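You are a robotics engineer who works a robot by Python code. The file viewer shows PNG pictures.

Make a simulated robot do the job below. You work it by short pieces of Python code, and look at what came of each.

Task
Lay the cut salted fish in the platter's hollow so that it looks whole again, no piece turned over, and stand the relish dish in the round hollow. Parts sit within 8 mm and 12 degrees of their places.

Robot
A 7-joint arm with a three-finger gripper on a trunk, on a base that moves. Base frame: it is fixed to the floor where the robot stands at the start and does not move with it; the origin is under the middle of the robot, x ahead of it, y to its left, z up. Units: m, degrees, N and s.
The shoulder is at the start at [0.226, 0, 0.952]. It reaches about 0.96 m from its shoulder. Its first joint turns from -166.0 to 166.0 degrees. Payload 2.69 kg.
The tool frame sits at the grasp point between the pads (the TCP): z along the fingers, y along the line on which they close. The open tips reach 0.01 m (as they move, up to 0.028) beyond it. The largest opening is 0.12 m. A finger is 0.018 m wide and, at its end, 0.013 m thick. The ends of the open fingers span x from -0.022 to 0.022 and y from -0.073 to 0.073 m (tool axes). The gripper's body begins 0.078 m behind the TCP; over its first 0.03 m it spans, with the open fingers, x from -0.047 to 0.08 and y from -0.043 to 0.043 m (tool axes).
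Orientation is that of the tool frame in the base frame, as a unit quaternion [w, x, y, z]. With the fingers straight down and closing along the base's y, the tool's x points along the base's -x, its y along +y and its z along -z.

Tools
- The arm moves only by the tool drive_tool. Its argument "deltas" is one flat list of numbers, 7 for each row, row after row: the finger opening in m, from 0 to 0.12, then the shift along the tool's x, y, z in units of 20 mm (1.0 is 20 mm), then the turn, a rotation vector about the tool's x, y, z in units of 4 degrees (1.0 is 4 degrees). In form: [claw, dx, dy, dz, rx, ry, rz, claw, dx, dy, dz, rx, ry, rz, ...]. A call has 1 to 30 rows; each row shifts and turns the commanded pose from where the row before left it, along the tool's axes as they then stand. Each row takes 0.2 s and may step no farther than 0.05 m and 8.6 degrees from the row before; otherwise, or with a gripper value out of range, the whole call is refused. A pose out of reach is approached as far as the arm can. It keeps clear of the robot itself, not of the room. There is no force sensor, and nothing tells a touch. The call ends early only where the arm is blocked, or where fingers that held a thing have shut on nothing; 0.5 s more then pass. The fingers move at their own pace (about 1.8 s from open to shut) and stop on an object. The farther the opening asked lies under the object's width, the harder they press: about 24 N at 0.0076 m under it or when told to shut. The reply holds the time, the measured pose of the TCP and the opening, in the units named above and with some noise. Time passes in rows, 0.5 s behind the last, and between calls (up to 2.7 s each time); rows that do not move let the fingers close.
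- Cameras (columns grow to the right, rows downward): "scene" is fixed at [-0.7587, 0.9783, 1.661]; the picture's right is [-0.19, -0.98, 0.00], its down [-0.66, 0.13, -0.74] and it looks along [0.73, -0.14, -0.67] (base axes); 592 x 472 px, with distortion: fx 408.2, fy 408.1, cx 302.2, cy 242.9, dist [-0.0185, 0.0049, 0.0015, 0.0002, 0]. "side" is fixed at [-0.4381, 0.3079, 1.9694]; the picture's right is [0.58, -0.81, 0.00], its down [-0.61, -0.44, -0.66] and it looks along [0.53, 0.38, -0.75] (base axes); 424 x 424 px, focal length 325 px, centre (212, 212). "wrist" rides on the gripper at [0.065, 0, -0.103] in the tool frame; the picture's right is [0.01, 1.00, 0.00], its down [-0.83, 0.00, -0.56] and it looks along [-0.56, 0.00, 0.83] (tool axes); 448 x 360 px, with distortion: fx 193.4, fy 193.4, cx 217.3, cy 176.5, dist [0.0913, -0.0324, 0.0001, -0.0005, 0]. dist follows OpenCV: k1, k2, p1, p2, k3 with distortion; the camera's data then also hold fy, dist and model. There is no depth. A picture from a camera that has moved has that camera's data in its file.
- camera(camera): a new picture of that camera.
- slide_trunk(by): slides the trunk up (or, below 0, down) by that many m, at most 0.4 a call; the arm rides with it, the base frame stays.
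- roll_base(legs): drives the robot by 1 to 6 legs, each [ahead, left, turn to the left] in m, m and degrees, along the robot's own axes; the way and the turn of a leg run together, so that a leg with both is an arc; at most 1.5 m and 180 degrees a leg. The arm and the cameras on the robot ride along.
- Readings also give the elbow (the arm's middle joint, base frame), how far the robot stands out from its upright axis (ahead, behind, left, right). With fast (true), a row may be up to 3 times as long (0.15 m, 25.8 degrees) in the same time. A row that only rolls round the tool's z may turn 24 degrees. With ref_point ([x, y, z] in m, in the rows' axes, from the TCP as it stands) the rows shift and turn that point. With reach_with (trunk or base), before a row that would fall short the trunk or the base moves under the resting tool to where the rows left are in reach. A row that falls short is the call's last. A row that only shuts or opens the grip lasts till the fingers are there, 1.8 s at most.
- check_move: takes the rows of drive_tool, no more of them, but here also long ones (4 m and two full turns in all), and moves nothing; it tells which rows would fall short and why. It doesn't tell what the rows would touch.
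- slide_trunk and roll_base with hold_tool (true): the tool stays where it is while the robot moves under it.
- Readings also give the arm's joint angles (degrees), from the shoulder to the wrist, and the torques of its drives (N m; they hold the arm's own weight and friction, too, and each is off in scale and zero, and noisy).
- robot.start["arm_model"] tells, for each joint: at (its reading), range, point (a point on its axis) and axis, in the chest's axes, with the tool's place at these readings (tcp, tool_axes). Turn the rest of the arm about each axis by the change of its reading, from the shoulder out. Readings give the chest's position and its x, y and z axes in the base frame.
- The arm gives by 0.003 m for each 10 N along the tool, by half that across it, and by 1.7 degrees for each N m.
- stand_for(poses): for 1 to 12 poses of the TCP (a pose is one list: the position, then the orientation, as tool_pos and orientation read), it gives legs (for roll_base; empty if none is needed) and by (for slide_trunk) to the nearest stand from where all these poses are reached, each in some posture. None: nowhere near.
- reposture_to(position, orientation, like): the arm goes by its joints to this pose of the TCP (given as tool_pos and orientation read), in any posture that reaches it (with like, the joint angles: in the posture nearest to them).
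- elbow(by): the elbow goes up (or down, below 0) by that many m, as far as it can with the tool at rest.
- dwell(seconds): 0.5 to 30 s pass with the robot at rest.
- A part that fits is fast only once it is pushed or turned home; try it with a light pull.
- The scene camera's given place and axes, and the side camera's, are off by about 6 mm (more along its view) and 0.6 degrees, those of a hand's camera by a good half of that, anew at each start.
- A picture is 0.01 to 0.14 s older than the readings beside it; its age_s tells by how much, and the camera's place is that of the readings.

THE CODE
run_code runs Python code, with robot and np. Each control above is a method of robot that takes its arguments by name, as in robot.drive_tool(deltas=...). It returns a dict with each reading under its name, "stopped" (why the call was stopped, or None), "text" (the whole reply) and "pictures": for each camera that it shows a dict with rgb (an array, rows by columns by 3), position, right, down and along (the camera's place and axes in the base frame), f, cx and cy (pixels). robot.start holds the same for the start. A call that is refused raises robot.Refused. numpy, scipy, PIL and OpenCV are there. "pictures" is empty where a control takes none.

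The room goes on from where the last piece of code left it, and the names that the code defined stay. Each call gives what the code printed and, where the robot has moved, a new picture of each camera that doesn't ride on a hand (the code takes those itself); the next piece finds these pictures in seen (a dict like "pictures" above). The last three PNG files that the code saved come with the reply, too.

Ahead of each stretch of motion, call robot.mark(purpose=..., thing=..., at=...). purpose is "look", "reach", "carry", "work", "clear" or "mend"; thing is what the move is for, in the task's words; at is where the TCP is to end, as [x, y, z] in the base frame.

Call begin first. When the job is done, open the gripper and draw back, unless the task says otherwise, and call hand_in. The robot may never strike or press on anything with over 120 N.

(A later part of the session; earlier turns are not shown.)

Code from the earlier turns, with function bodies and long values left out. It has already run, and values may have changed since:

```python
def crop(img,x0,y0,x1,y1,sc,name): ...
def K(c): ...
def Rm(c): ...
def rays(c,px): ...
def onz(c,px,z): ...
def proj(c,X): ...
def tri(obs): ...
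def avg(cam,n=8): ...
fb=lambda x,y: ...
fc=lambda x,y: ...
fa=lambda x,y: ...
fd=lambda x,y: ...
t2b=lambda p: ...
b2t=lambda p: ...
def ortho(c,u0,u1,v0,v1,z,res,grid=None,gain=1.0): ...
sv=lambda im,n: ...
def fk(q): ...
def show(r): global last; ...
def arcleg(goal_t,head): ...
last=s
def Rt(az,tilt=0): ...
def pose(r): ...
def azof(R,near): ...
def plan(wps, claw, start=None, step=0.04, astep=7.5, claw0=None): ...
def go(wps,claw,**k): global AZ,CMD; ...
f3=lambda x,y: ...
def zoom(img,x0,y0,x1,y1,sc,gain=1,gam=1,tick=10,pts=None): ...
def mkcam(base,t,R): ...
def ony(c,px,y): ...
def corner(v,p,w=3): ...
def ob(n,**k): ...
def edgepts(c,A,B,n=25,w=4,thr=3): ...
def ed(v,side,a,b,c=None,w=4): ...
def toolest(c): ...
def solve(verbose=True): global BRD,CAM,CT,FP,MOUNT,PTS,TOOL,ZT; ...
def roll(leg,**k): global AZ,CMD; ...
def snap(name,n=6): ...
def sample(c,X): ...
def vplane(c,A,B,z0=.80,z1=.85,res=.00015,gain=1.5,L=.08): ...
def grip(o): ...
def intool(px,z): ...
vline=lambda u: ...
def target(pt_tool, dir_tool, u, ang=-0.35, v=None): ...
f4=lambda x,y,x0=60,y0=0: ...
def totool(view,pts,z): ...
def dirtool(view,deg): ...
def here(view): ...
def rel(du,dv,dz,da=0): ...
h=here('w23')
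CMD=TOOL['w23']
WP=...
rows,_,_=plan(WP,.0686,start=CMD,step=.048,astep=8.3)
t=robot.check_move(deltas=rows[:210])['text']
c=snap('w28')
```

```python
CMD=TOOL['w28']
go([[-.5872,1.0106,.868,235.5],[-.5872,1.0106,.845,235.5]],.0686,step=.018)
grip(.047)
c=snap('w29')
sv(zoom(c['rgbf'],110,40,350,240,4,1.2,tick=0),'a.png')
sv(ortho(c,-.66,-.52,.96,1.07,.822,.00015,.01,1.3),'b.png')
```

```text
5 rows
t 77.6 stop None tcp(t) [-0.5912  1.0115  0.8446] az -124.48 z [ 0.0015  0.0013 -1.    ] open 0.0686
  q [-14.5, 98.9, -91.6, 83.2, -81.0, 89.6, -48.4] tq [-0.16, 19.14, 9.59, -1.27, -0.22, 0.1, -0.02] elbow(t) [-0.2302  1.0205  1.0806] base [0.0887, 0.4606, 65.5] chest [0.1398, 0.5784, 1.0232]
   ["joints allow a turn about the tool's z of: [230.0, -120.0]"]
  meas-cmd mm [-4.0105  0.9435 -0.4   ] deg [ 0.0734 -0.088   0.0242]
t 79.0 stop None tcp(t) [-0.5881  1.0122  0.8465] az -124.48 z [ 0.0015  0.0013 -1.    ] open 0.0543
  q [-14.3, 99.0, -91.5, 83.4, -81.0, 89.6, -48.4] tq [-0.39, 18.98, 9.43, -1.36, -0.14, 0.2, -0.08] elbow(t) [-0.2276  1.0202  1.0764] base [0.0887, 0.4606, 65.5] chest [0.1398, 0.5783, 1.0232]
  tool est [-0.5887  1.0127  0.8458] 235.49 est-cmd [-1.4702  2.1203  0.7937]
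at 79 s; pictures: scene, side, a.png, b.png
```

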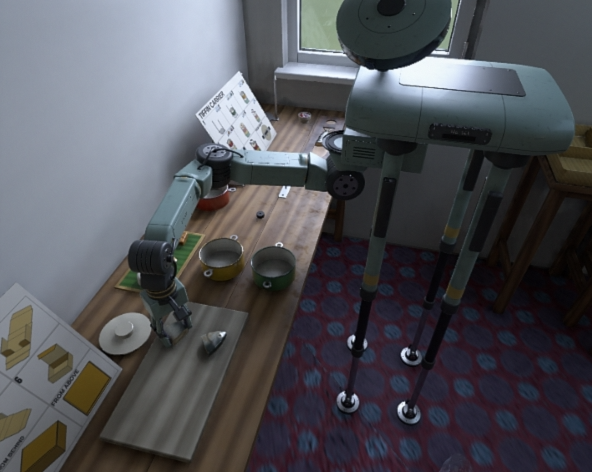

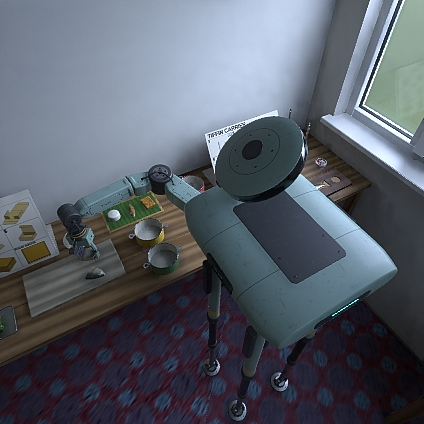

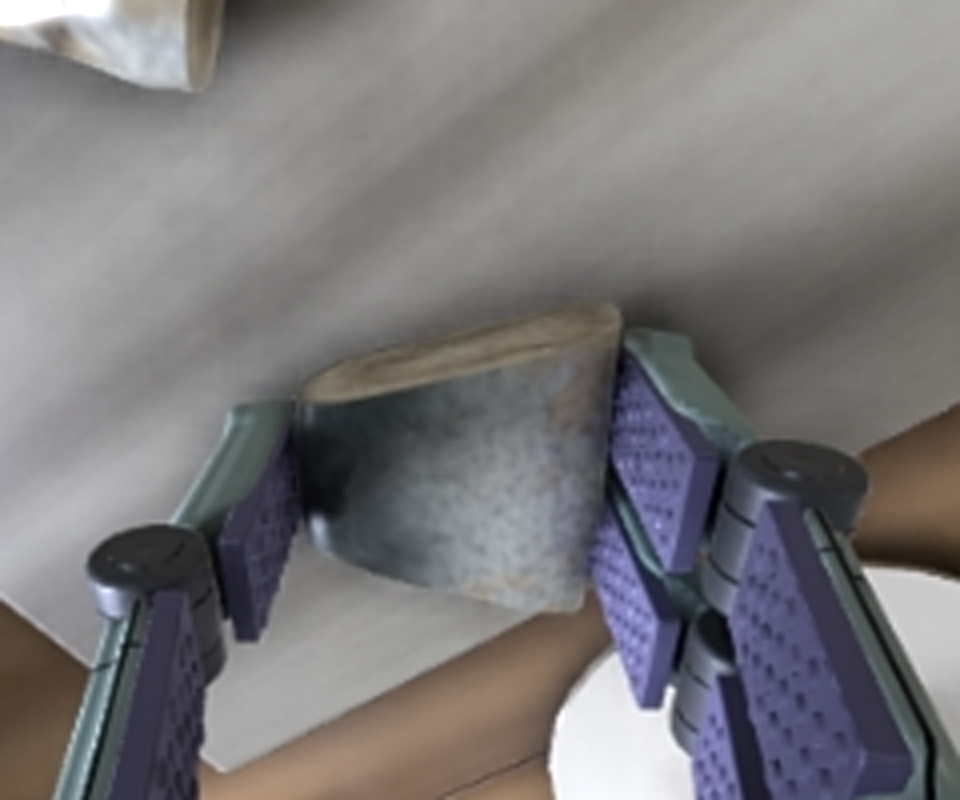

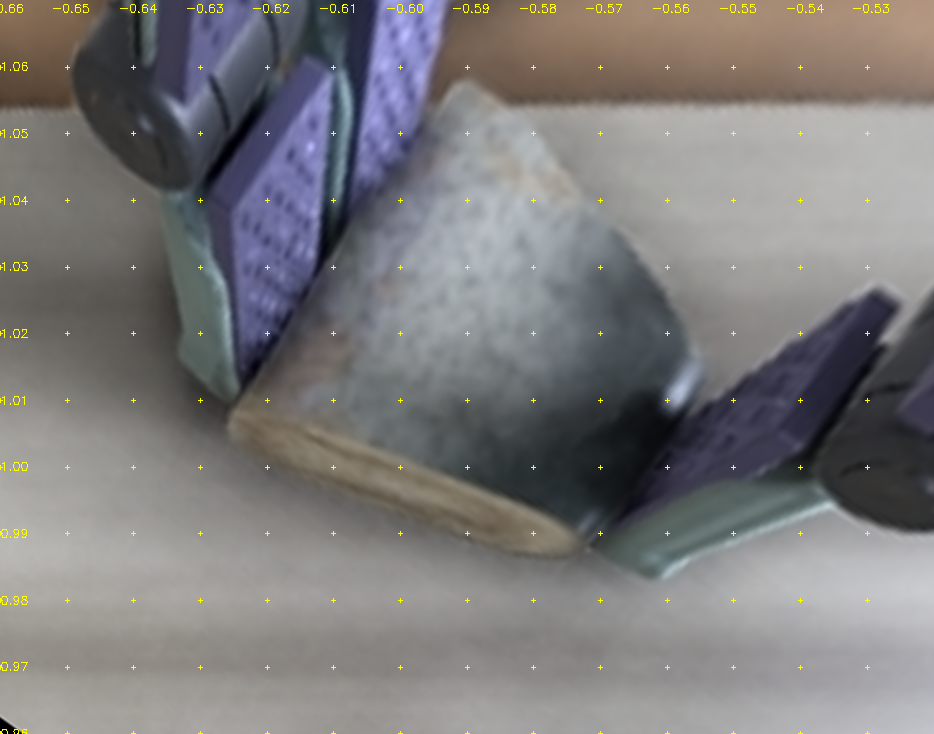

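```python
cutB=totool('w29',[(-.5725,.9865),(-.6252,1.0055)],.822);print(cutB)
tu,tv,taz=target(cutB.mean(0),dirtool('w29',236.5),.4155,v=.841);print(tu,tv,taz)
robot.mark(purpose='carry',thing='wide body piece of the salted fish',at=t2b([tu,tv,.849]).tolist())
go([[-.587,1.011,.875,235],[-.57,1.012,.92,224]],.047,step=.03,astep=8.3)
c=snap('w30')
assert last['opening']>.052
WP=[[-.49,1.015,.96,204],[-.38,1.02,.975,180],[-.11,1.02,.98,124],[.13,.98,.975,72],[.33,.87,.935,20],[tu-.004,tv,.875,taz]]
go(WP,.047,step=.048,astep=8.3)
c=snap('w31')
sv(np.hstack([zoom(CAM[k]['rgbf'],150,0,310,240,4,1.1,tick=0) for k in ('w30','w31')]),'a.png')
sv(np.vstack([ortho(c,.30,.49,.80,.88,z,.00015,.01) for z in (.822,TOOL['w31'][0][2]-cutB[0,2])]),'b.png')
```

```text
[[ 0.0125 -0.0282  0.0238]
 [ 0.0267  0.026   0.0237]]
0.3958799296964183 0.8403836985377383 -1.3609232051250038
5 rows
t 80.5 stop None tcp(t) [-0.5713  1.013   0.9213] az -135.88 z [-0.0022  0.0033 -1.    ] open 0.0543
  q [-11.7, 105.1, -86.9, 84.1, -75.5, 94.4, -37.9] tq [-0.77, 18.86, 9.62, -2.02, -0.03, 0.23, -0.1] elbow(t) [-0.2121  1.0192  1.1182] base [0.0886, 0.4606, 65.5] chest [0.1398, 0.5784, 1.0232]
   ["joints allow a turn about the tool's z of: [210.0, -130.0]"]
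  meas-cmd mm [-1.2752  1.0477  1.3   ] deg [0.1898 0.1285 0.123 ]
  tool est [-0.5714  1.0129  0.9216] 224.14 est-cmd [-1.4195  0.861   1.5798]
29 rows
t 86.7 stop None tcp(t) [0.3905 0.8425 0.8742] az -1.45 z [-0.0024  0.0016 -1.    ] open 0.0543
  q [119.6, 90.2, -77.5, 96.6, -88.1, 102.4, 68.2] tq [0.21, 17.7, 9.51, 0.48, -0.21, 0.11, -0.08] elbow(t) [0.2236 0.5324 1.0295] base [0.0886, 0.4607, 65.5] chest [0.1397, 0.5783, 1.0228]
   ["joints allow a turn about the tool's z of: [100.0, -240.0]"]
  meas-cmd mm [-1.4248  2.1112 -0.8   ] deg [ 0.0896  0.135  -0.0933]
  tool est [0.3914 0.8425 0.8749] -1.42 est-cmd [-0.4987  2.1652 -0.097 ]
at 87 s; pictures: scene, side, a.png, b.png
```

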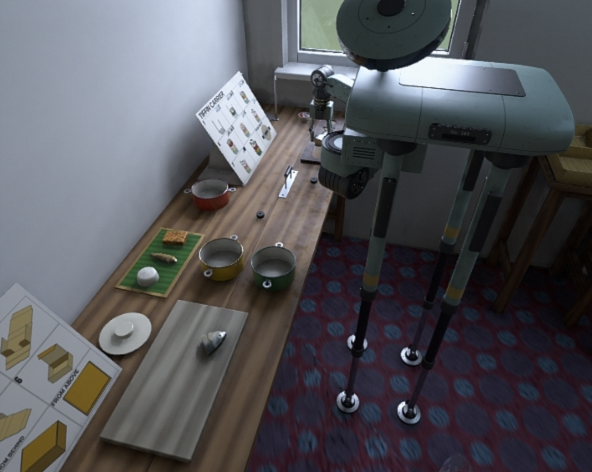

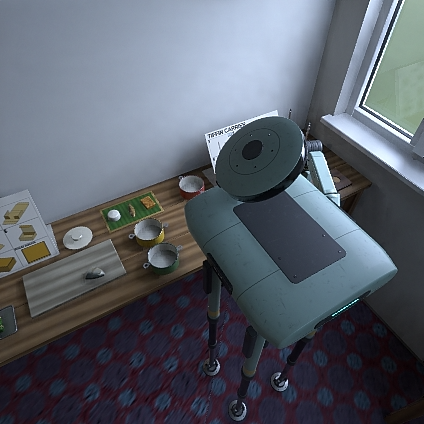

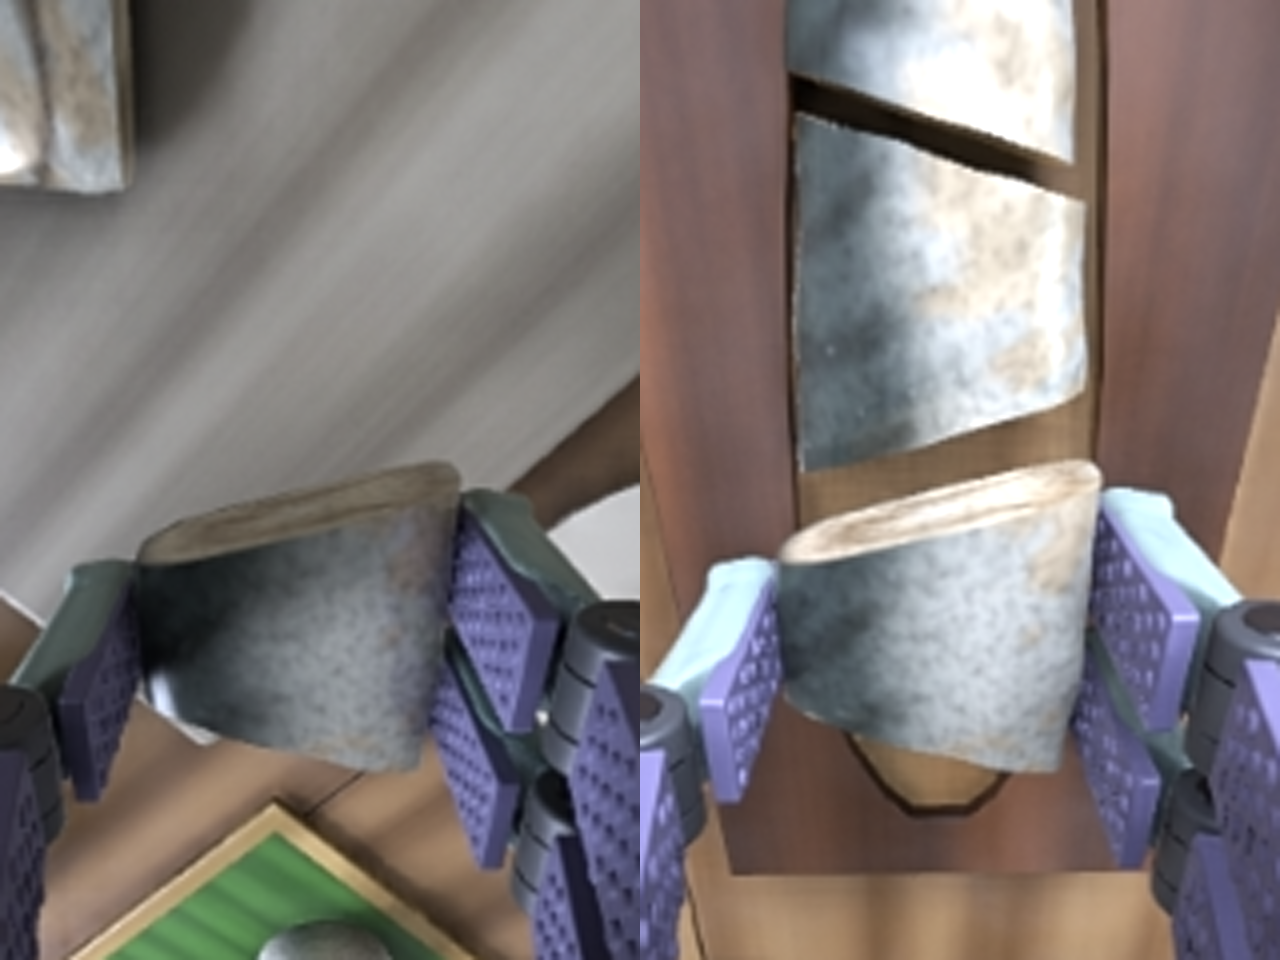

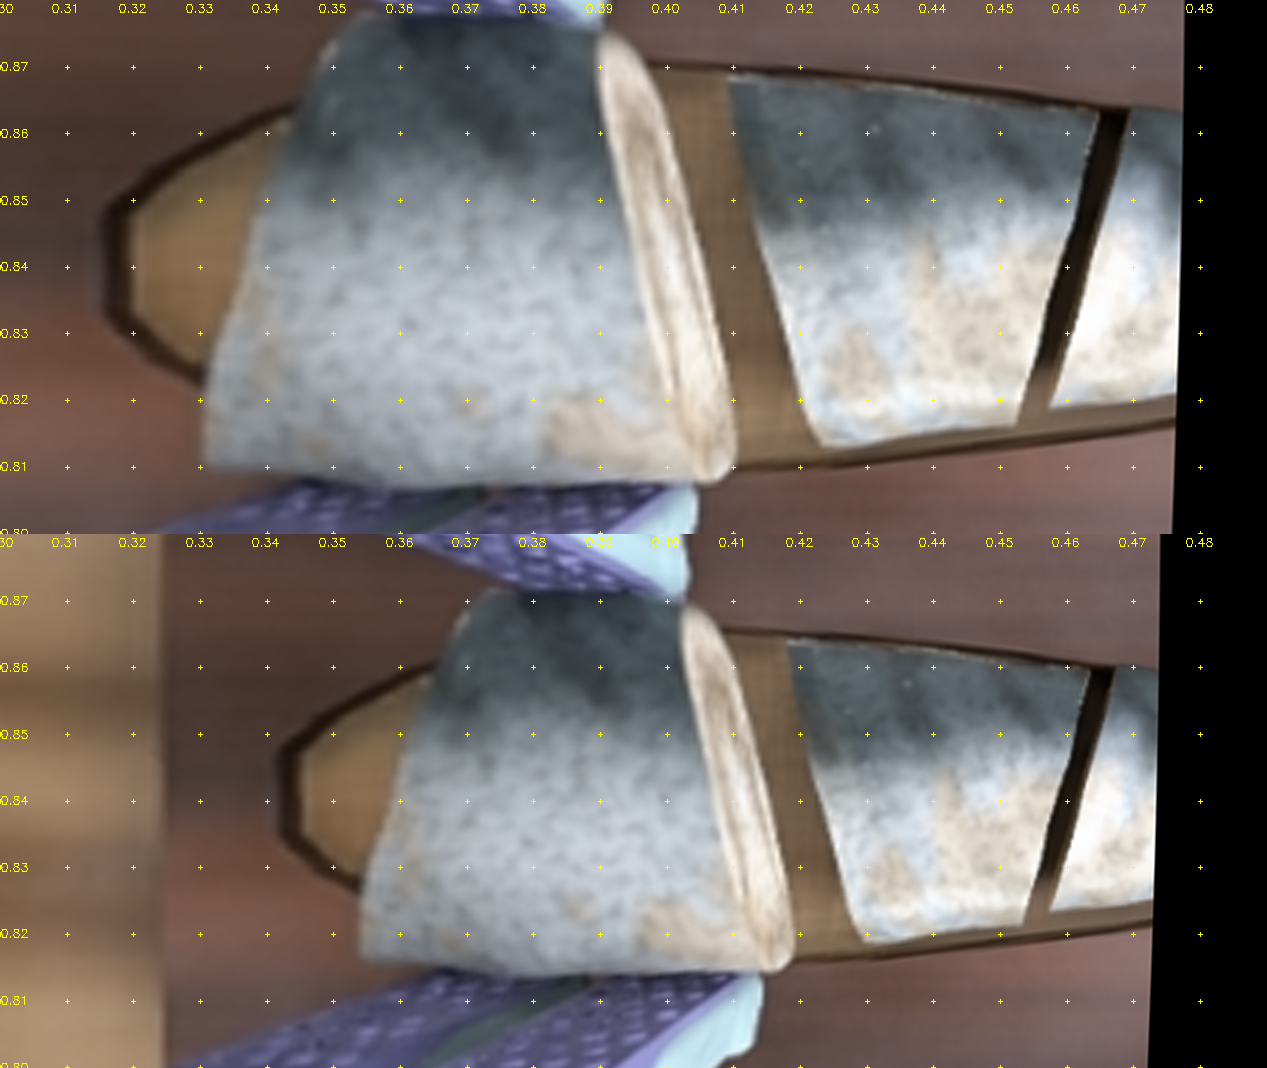

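```python
h=here('w31');CMD=TOOL['w31']
go([[h[0]+.001,h[1]-.002,.864,h[3]+.3],[h[0]+.0015,h[1]-.002,.8495,h[3]+.3],[h[0]+.0085,h[1]-.002,.8485,h[3]+.3]],.047,step=.008)
c=snap('w32')
sv(zoom(c['rgbf'],110,0,350,240,4,1.0,tick=0),'a.png')
sv(ortho(c,.30,.49,.80,.88,.823,.00015,.01),'b.png')
```

```text
6 rows
t 88.3 stop None tcp(t) [0.4005 0.8406 0.8472] az -0.87 z [ 0.0039  0.0008 -1.    ] open 0.0543
  q [119.9, 88.9, -79.9, 96.0, -90.1, 100.0, 66.3] tq [0.14, 17.85, 9.93, 0.4, -0.13, 0.22, -0.1] elbow(t) [0.2179 0.5322 1.0191] base [0.0887, 0.4607, 65.5] chest [0.1395, 0.5783, 1.0197]
   ["joints allow a turn about the tool's z of: [100.0, -170.0]"]
  meas-cmd mm [ 0.6542  0.0079 -1.3   ] deg [ 0.0459 -0.2246  0.2527]
  tool est [0.401  0.84   0.8471] -0.85 est-cmd [ 1.1147 -0.5241 -1.3822]
at 88 s; pictures: scene, side, a.png, b.png
```

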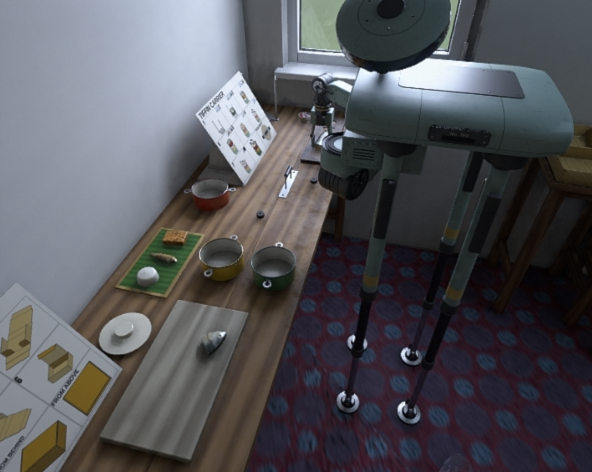

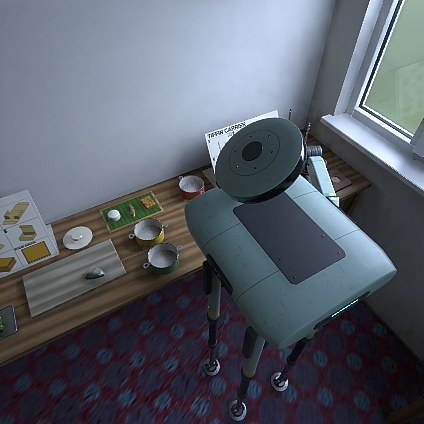

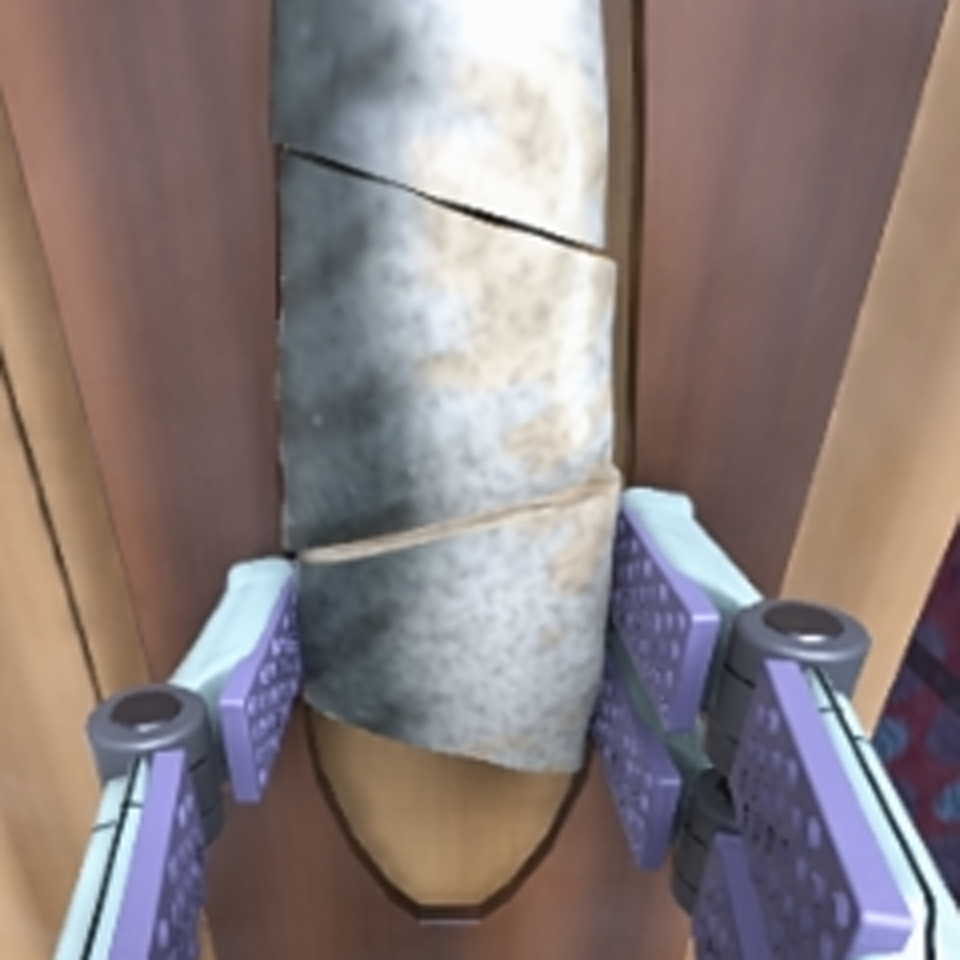

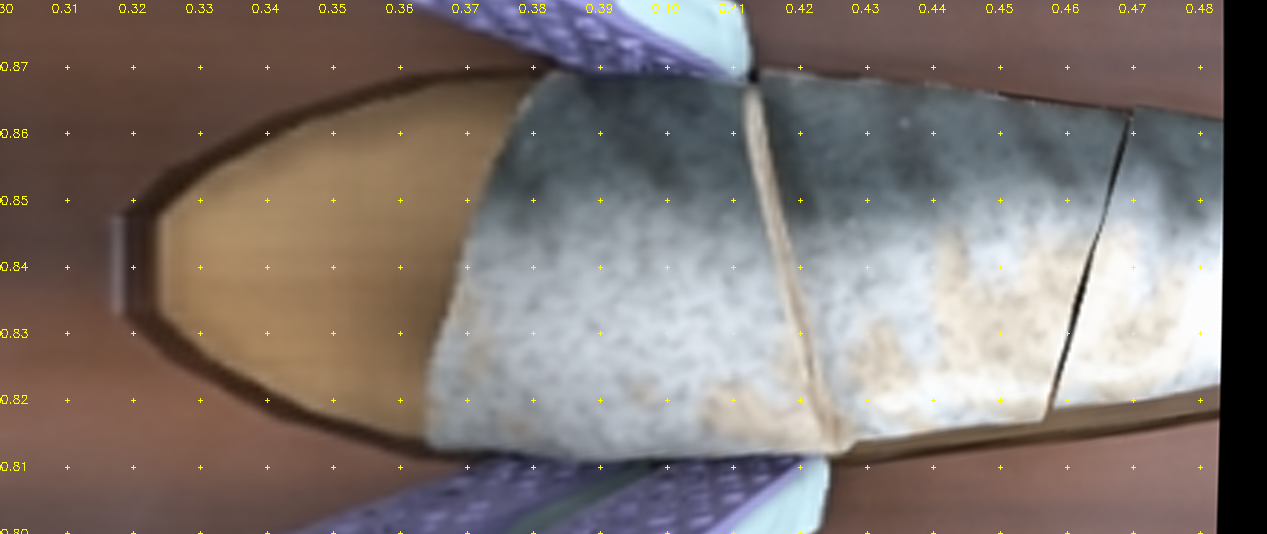

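```python
robot.mark(purpose='clear',thing='wide body piece of the salted fish',at=t2b([.39,.847,.915]).tolist())
grip(.07)
go([rel(0,0,.03),[.39,.847,.915,5]],.07,step=.035,astep=8.3)
c=snap('w33')
sv(ortho(c,.29,.52,.79,.89,.823,.0002,.01),'c.png')
robot.mark(purpose='reach',thing='head of the salted fish',at=t2b([-.596,.912,.845]).tolist())
WP=[[.32,.885,.955,15],[.13,.98,.98,41],[-.11,1.02,.98,70],[-.38,.985,.972,103],[-.535,.93,.93,123],[-.596,.912,.888,131.5]]
rows,_,_=plan(WP,.07,start=CMD,step=.048,astep=8.3);t=robot.check_move(deltas=rows[:210])['text'];print(len(rows)//7,t)
assert 'every row' in t and len(rows)<=210
go(WP,.07,step=.048,astep=8.3)
c=snap('w34')
sv(zoom(c['rgbf'],0,0,448,300,3,1.2,tick=0),'a.png')
sv(np.hstack([ortho(CAM[k],-.65,-.54,.86,.97,.822,.00017,.01,1.2) for k in ('w34','w6')]),'b.png')
```

```text
t 89.1 stop None tcp(t) [0.4005 0.8404 0.8476] az -0.87 z [ 0.0039  0.0008 -1.    ] open 0.0701
  q [119.9, 88.9, -79.9, 96.0, -90.2, 99.9, 66.3] tq [-0.2, 17.61, 9.61, 0.31, -0.16, 0.21, -0.04] elbow(t) [0.2179 0.5322 1.0191] base [0.0887, 0.4606, 65.5] chest [0.1398, 0.5787, 1.0199]
4 rows
t 90.5 stop None tcp(t) [0.3892 0.8468 0.9141] az 5.2 z [ 0.0019  0.0005 -1.    ] open 0.0701
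  q [119.7, 99.1, -80.4, 95.1, -80.0, 98.6, 61.3] tq [0.14, 16.63, 9.83, -0.88, -0.18, 0.27, -0.03] elbow(t) [0.2136 0.5376 1.088 ] base [0.0887, 0.4606, 65.5] chest [0.1397, 0.5783, 1.0271]
   ["joints allow a turn about the tool's z of: [30.0, -230.0]"]
  meas-cmd mm [-0.8013 -0.2458 -0.9   ] deg [ 0.0289 -0.1109  0.2   ]
  tool est [0.3906 0.8466 0.9144] 5.16 est-cmd [ 0.5661 -0.35   -0.5963]
24 every row is in reach
24 rows
t 95.9 stop None tcp(t) [-0.5983  0.9073  0.8853] az 131.77 z [ 0.0015 -0.0024 -1.    ] open 0.0701
  q [-18.4, 104.8, -90.4, 93.1, -75.1, 88.8, 69.2] tq [0.21, 17.74, 9.77, -1.74, -0.22, 0.13, 0.0] elbow(t) [-0.2493  1.0043  1.1219] base [0.0887, 0.4606, 65.5] chest [0.139, 0.5777, 1.029]
   ["joints allow a turn about the tool's z of: [110.0, -240.0]"]
  meas-cmd mm [-2.2919 -4.7222 -2.7   ] deg [-0.1361 -0.0879  0.2662]
  tool est [-0.5971  0.9079  0.8849] 131.7 est-cmd [-1.0572 -4.0558 -3.1354]
at 96 s; pictures: scene, side, c.png, a.png, b.png
```

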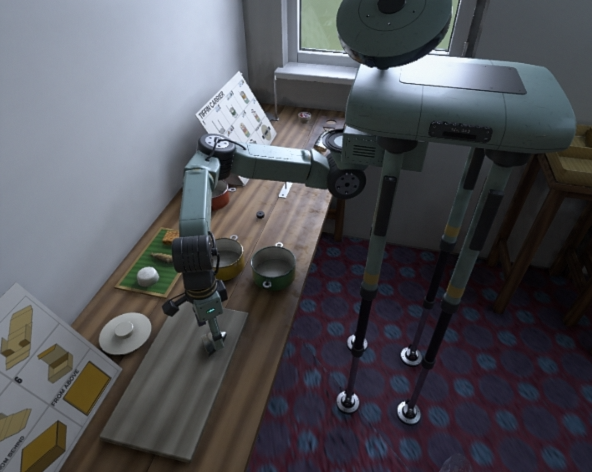

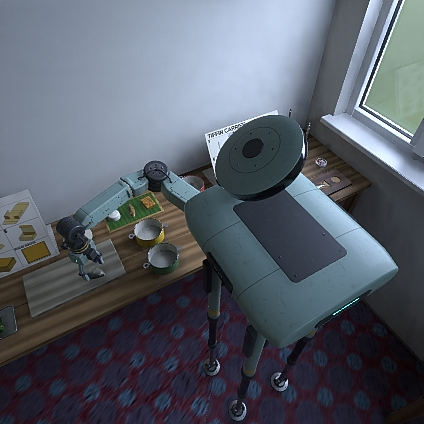

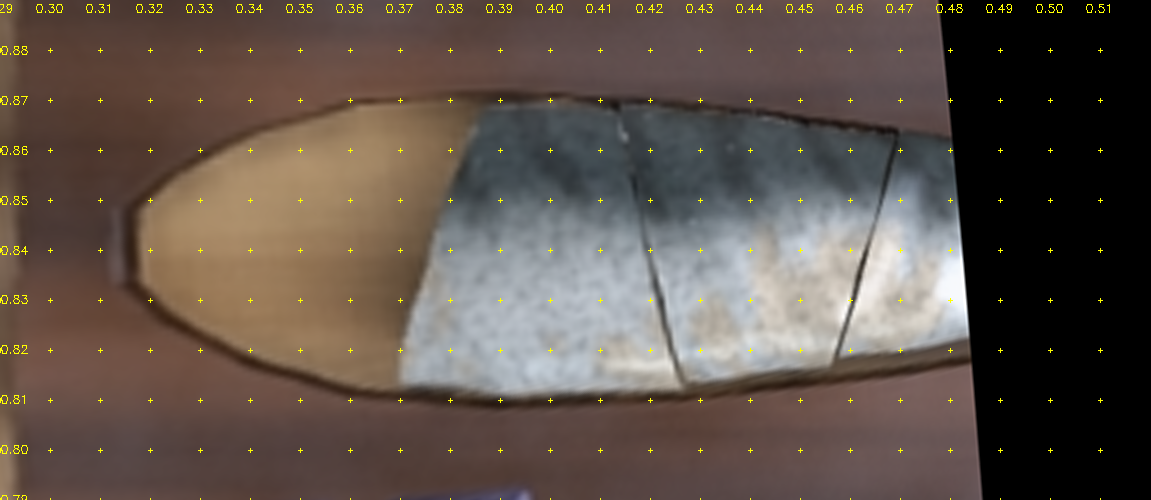

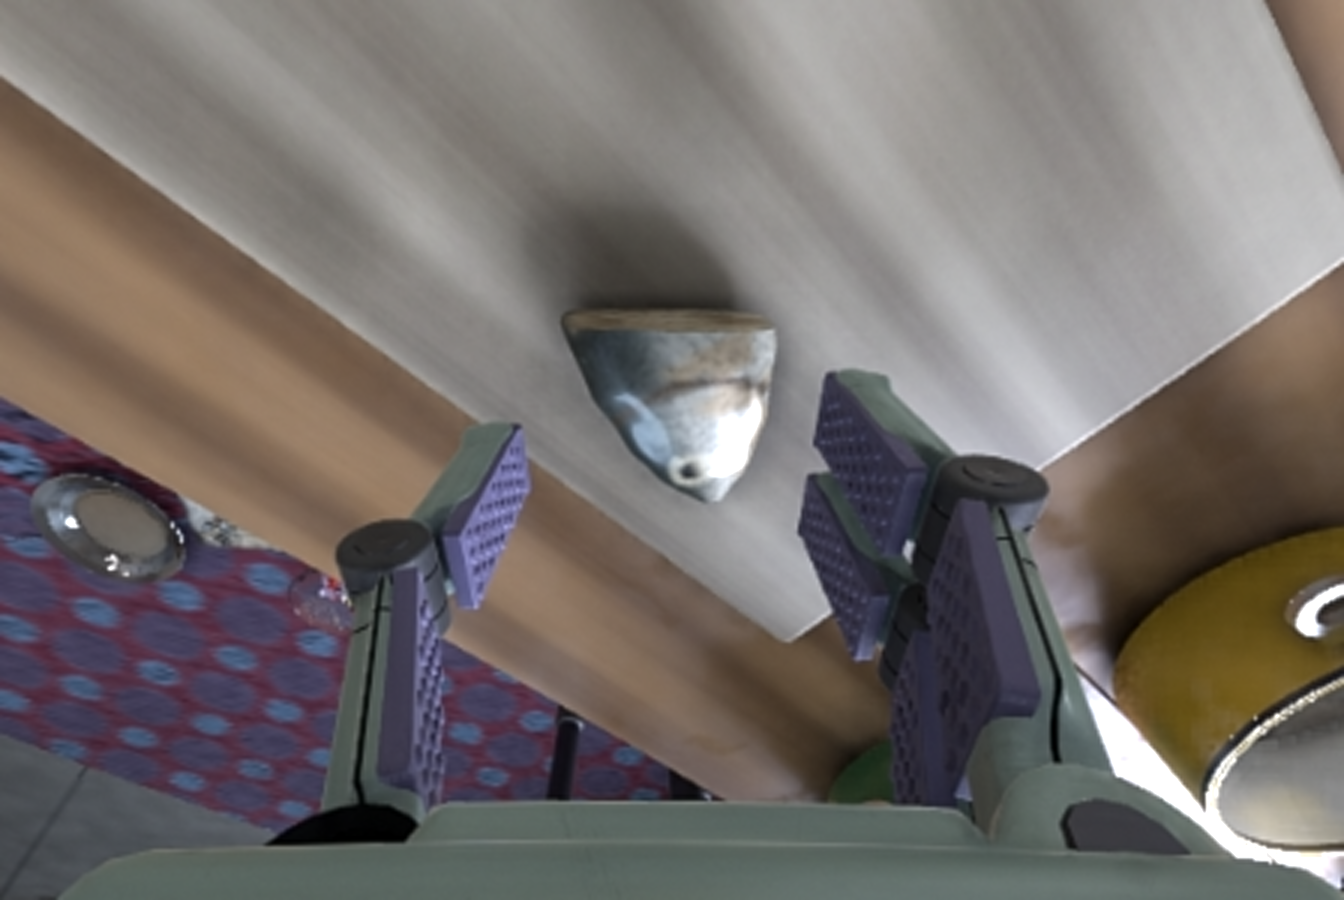

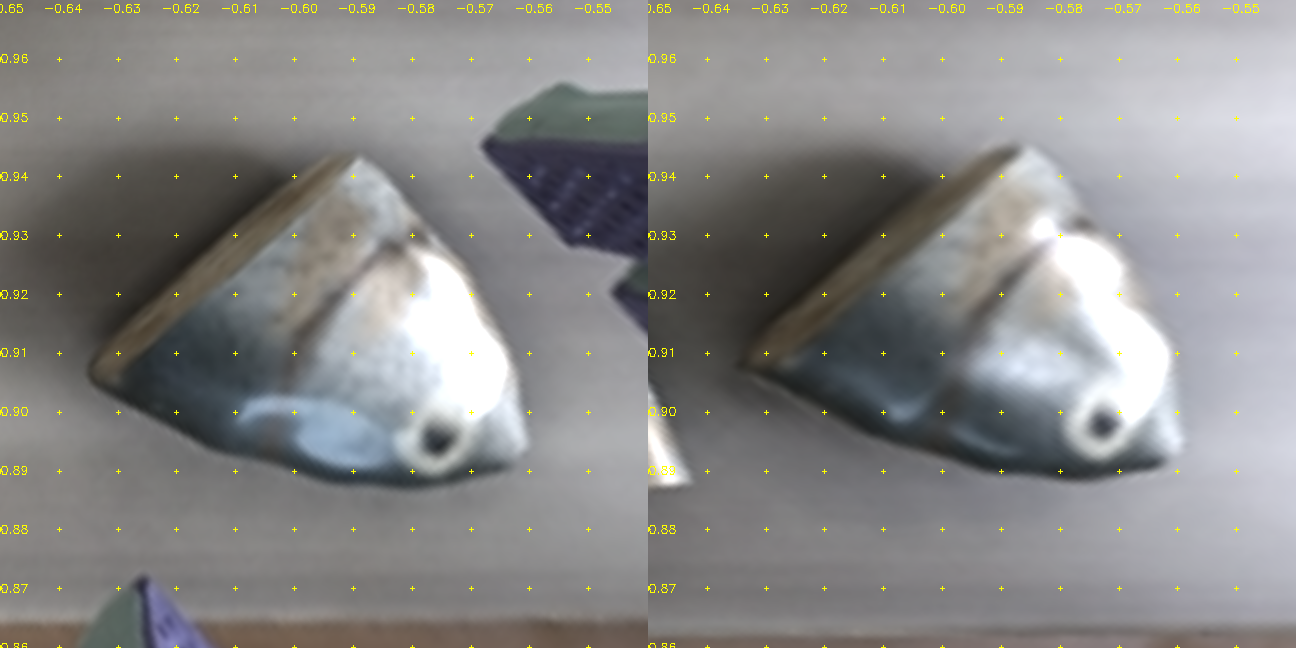

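```python
CMD=TOOL['w34']
go([[-.5975,.9117,.867,131.5],[-.5975,.9117,.845,131.5]],.0701,step=.018)
grip(.047)
c=snap('w35')
sv(zoom(c['rgbf'],110,40,350,240,4,1.2,tick=0),'a.png')
sv(ortho(c,-.66,-.53,.86,.97,.822,.00015,.01,1.2),'b.png')
```

```text
4 rows
t 96.9 stop None tcp(t) [-0.5983  0.9126  0.8464] az 131.61 z [ 0.0015 -0.0024 -1.    ] open 0.0701
  q [-18.2, 102.1, -93.5, 94.0, -78.0, 85.7, 69.3] tq [0.07, 17.69, 9.85, -1.38, -0.22, 0.12, 0.01] elbow(t) [-0.2486  1.0103  1.1012] base [0.0887, 0.4606, 65.5] chest [0.1389, 0.5777, 1.029]
   ["joints allow a turn about the tool's z of: [110.0, -240.0]"]
  meas-cmd mm [-0.7529  0.8578  1.4   ] deg [-0.1361 -0.0879  0.1061]
t 98.2 stop None tcp(t) [-0.5982  0.9125  0.8469] az 131.61 z [-0.002   0.0004 -1.    ] open 0.051
  q [-18.2, 102.2, -93.5, 94.2, -78.2, 85.6, 69.6] tq [-0.16, 17.33, 9.39, -1.58, -0.11, 0.25, -0.06] elbow(t) [-0.2511  1.0095  1.0986] base [0.0887, 0.4606, 65.5] chest [0.1389, 0.5777, 1.029]
  tool est [-0.597   0.9129  0.8468] 131.56 est-cmd [0.5372 1.1721 1.7636]
at 98 s; pictures: scene, side, a.png, b.png
```

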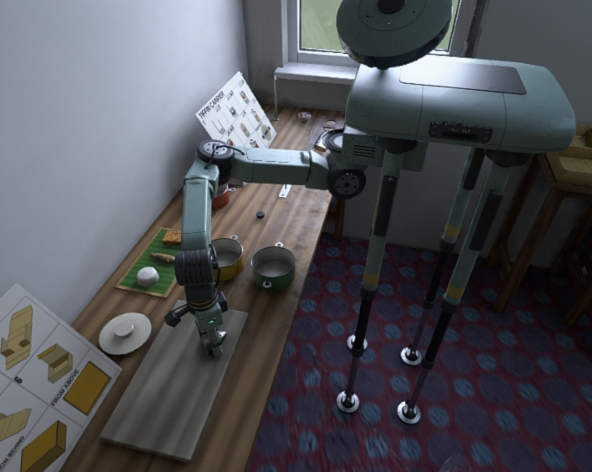

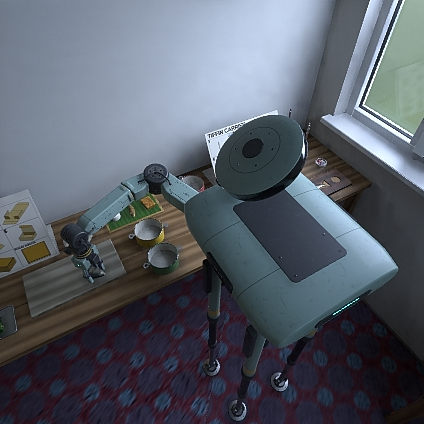

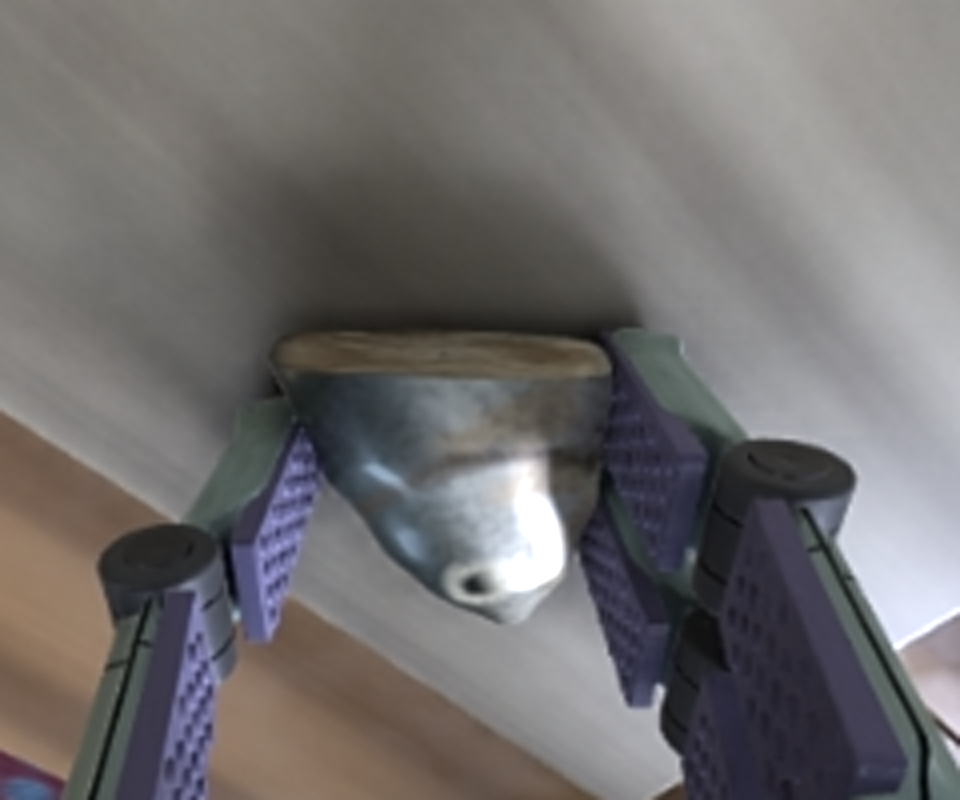

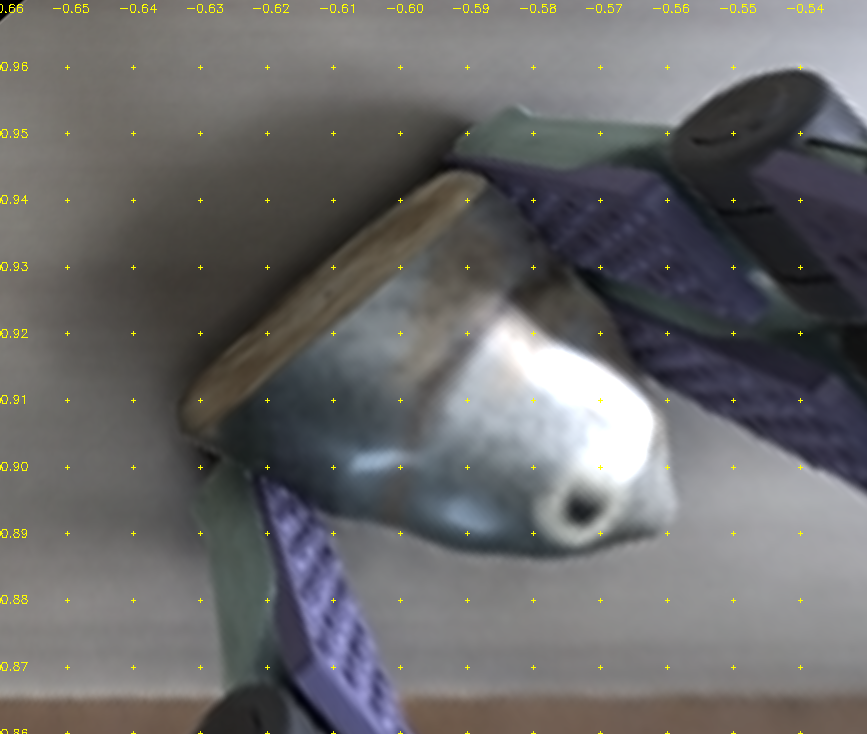

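```python
cutH=totool('w35',[(-.632,.9055),(-.5885,.944)],.822);print(cutH)
tu,tv,taz=target(cutH.mean(0),dirtool('w35',146.9),.379,v=.841);print(tu,tv,taz)
robot.mark(purpose='carry',thing='head of the salted fish',at=t2b([tu,tv,.849]).tolist())
go([[-.5972,.912,.875,131.4],[-.58,.92,.92,127]],.047,step=.03,astep=8.3)
c=snap('w36')
assert last['opening']>.0495
WP=[[-.50,.95,.96,115],[-.38,.99,.975,98],[-.11,1.02,.98,60],[.11,.98,.975,27],[.30,.87,.935,-5],[tu-.002,tv,.877,taz]]
rows,_,_=plan(WP,.047,start=CMD,step=.046,astep=8.3);t=robot.check_move(deltas=rows[:210])['text'];print(len(rows)//7,t)
assert 'every row' in t and len(rows)<=210
go(WP,.047,step=.046,astep=8.3)
c=snap('w37')
sv(np.hstack([zoom(CAM[k]['rgbf'],150,0,310,240,4,1.1,tick=0) for k in ('w36','w37')]),'a.png')
sv(np.vstack([ortho(c,.27,.46,.80,.88,z,.00015,.01) for z in (.820,TOOL['w37'][0][2]-cutH[0,2])]),'b.png')
```

```text
[[ 0.0177 -0.0311  0.0248]
 [ 0.0176  0.027   0.0248]]
0.36145571303703616 0.8437943530459657 -15.692137013199826
5 rows
t 99.7 stop None tcp(t) [-0.5781  0.9215  0.9212] az 127.27 z [ 0.001   0.0039 -1.    ] open 0.051
  q [-15.0, 108.1, -87.9, 94.1, -72.1, 90.9, 71.8] tq [-0.67, 16.42, 9.35, -2.75, -0.1, 0.3, -0.1] elbow(t) [-0.2281  1.0085  1.1397] base [0.0887, 0.4606, 65.5] chest [0.1389, 0.5778, 1.029]
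   ["joints allow a turn about the tool's z of: [100.0, -240.0]"]
  meas-cmd mm [1.8548 1.4849 1.2   ] deg [ 0.222  -0.057   0.2741]
  tool est [-0.5777  0.922   0.9211] 127.26 est-cmd [2.2662 1.9559 1.0607]
25 every row is in reach
25 rows
t 105.1 stop None tcp(t) [0.3578 0.8454 0.8767] az -15.79 z [-0.004  -0.0003 -1.    ] open 0.051
  q [119.6, 82.9, -71.5, 103.5, -92.6, 109.6, 87.5] tq [-0.13, 17.11, 9.65, 1.04, -0.23, 0.17, -0.02] elbow(t) [0.2175 0.5317 0.9925] base [0.0886, 0.4606, 65.5] chest [0.1403, 0.5773, 1.0269]
   ["joints allow a turn about the tool's z of: [80.0, -30.0]"]
  meas-cmd mm [-1.646   1.5707 -0.3   ] deg [-0.017   0.2285 -0.0937]
  tool est [0.3581 0.8448 0.8768] -15.73 est-cmd [-1.3375  0.976  -0.2405]
at 105 s; pictures: scene, side, a.png, b.png
```

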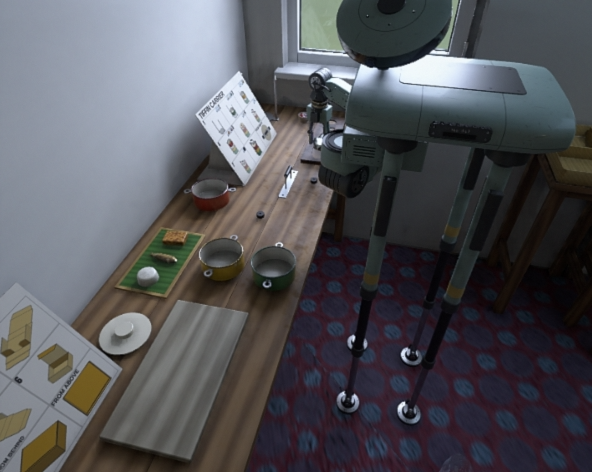

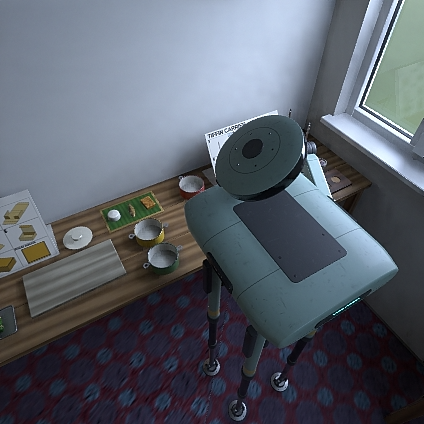

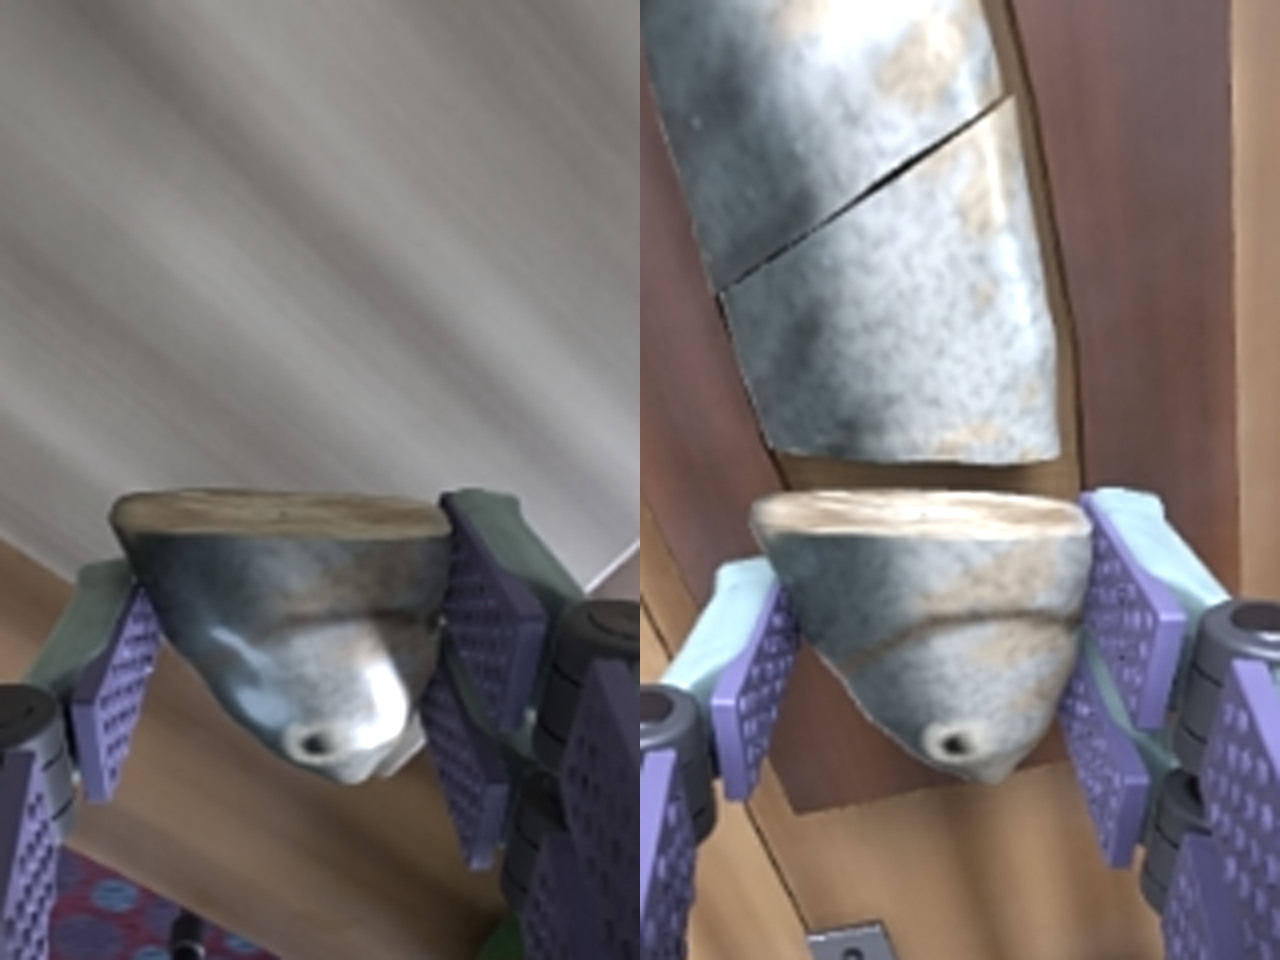

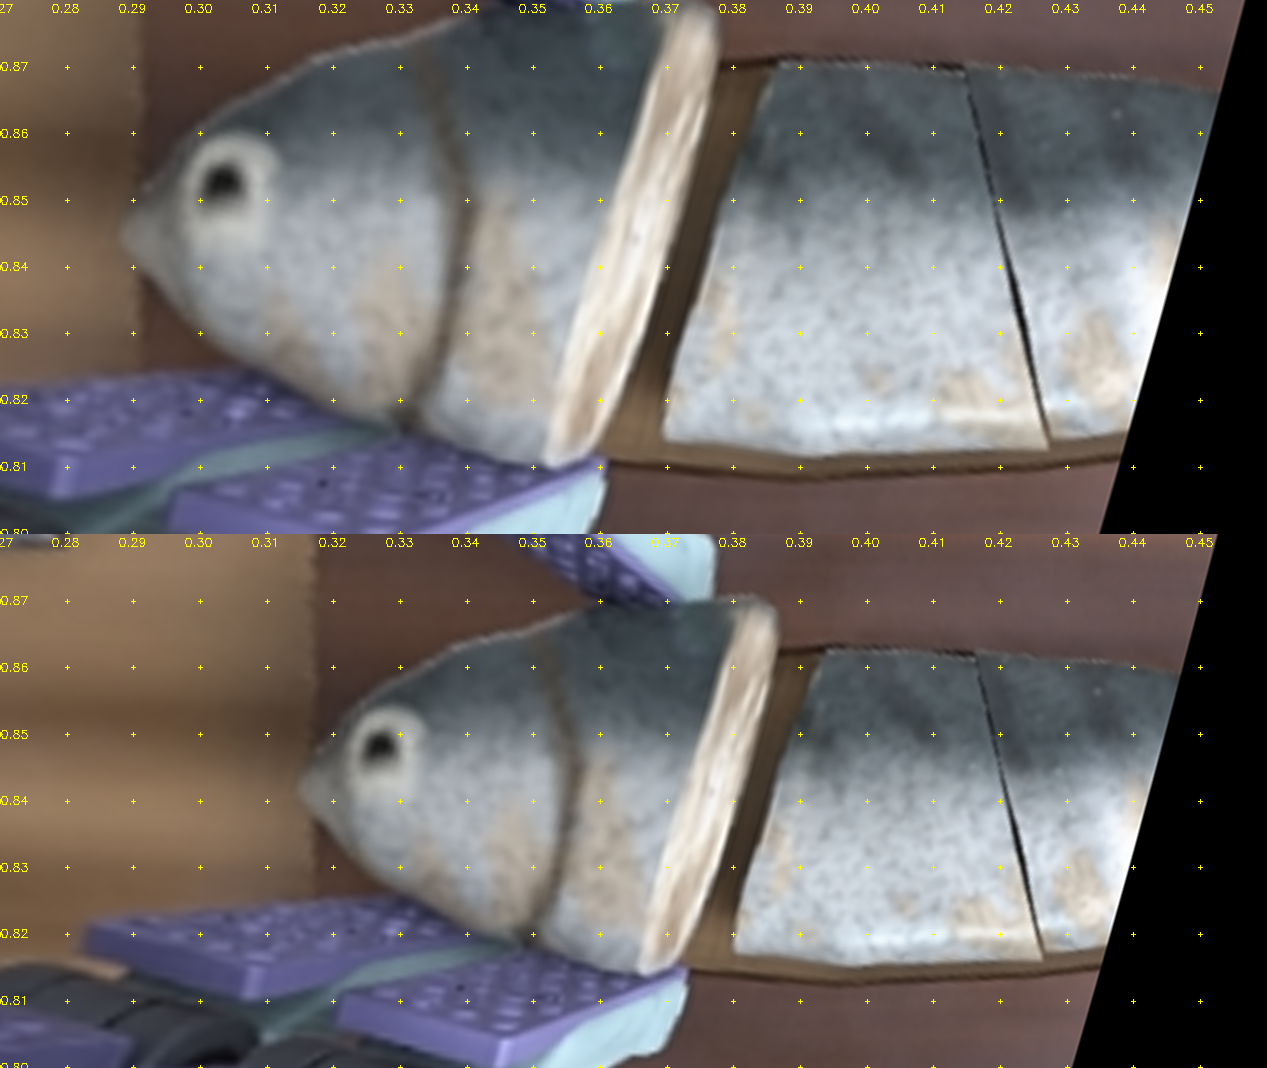

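```python
h=here('w37');CMD=TOOL['w37']
go([[h[0]+.0005,h[1]-.0013,.865,h[3]],[h[0]+.001,h[1]-.0013,.853,h[3]],[h[0]+.0024,h[1]-.0013,.849,h[3]]],.047,step=.008)
c=snap('w38')
sv(zoom(c['rgbf'],110,0,350,240,4,1.0,tick=0),'a.png')
sv(ortho(c,.27,.46,.80,.88,.823,.00015,.01),'b.png')
sv(np.hstack([ortho(CAM[k],.56,.80,.76,1.14,.834,.0004,.02,1.3) for k in ('sc','sd')]),'c.png')
for n,a,b in [('sill corner',(551/2,143/2),(963/3,353/3)),('rod foot',fb(160,265),fc(425,193)),('card bot',(553/2,267/2),(860/3,497/3))]:
    X,e=tri([(CAM['sc'],a),(CAM['sd'],b)]);print(n,b2t(X),e)
print(b2t(onz(CAM['sc'],[(948/2,178/2)],.985)), b2t(onz(CAM['sc'],[(998/2,622/2),(700/2,480/2)],0)))
```

```text
6 rows
t 106.4 stop None tcp(t) [0.3598 0.8439 0.8548] az -15.68 z [ 0.0077  0.0046 -1.    ] open 0.0505
  q [119.5, 78.0, -70.8, 104.2, -97.8, 110.9, 86.3] tq [0.43, 13.5, 6.12, 0.18, -0.87, -0.01, -0.05] elbow(t) [0.2165 0.5342 0.9636] base [0.0886, 0.4607, 65.5] chest [0.1385, 0.5779, 1.0274]
   ["joints allow a turn about the tool's z of: [80.0, -20.0]"]
  meas-cmd mm [-0.7122  0.3799  5.8   ] deg [ 0.2624 -0.4402  0.055 ]
  tool est [0.3607 0.8435 0.8546] -15.64 est-cmd [0.222  0.0243 5.6441]
sill corner [0.7513 1.1296 0.9848] [array([-0., -0.]), array([0., 0.])]
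rod foot [0.6485 1.0994 0.8014] [array([-0.1, -0.1]), array([0. , 0.1])]
card bot [0.5043 1.0628 0.8028] [array([-0.1, -0.1]), array([0. , 0.1])]
[[0.7532 0.246  0.985 ]] [[ 0.4074 -0.1202  0.    ]
 [ 0.7753  0.7048  0.    ]]
at 106 s; pictures: scene, side, a.png, b.png, c.png
```

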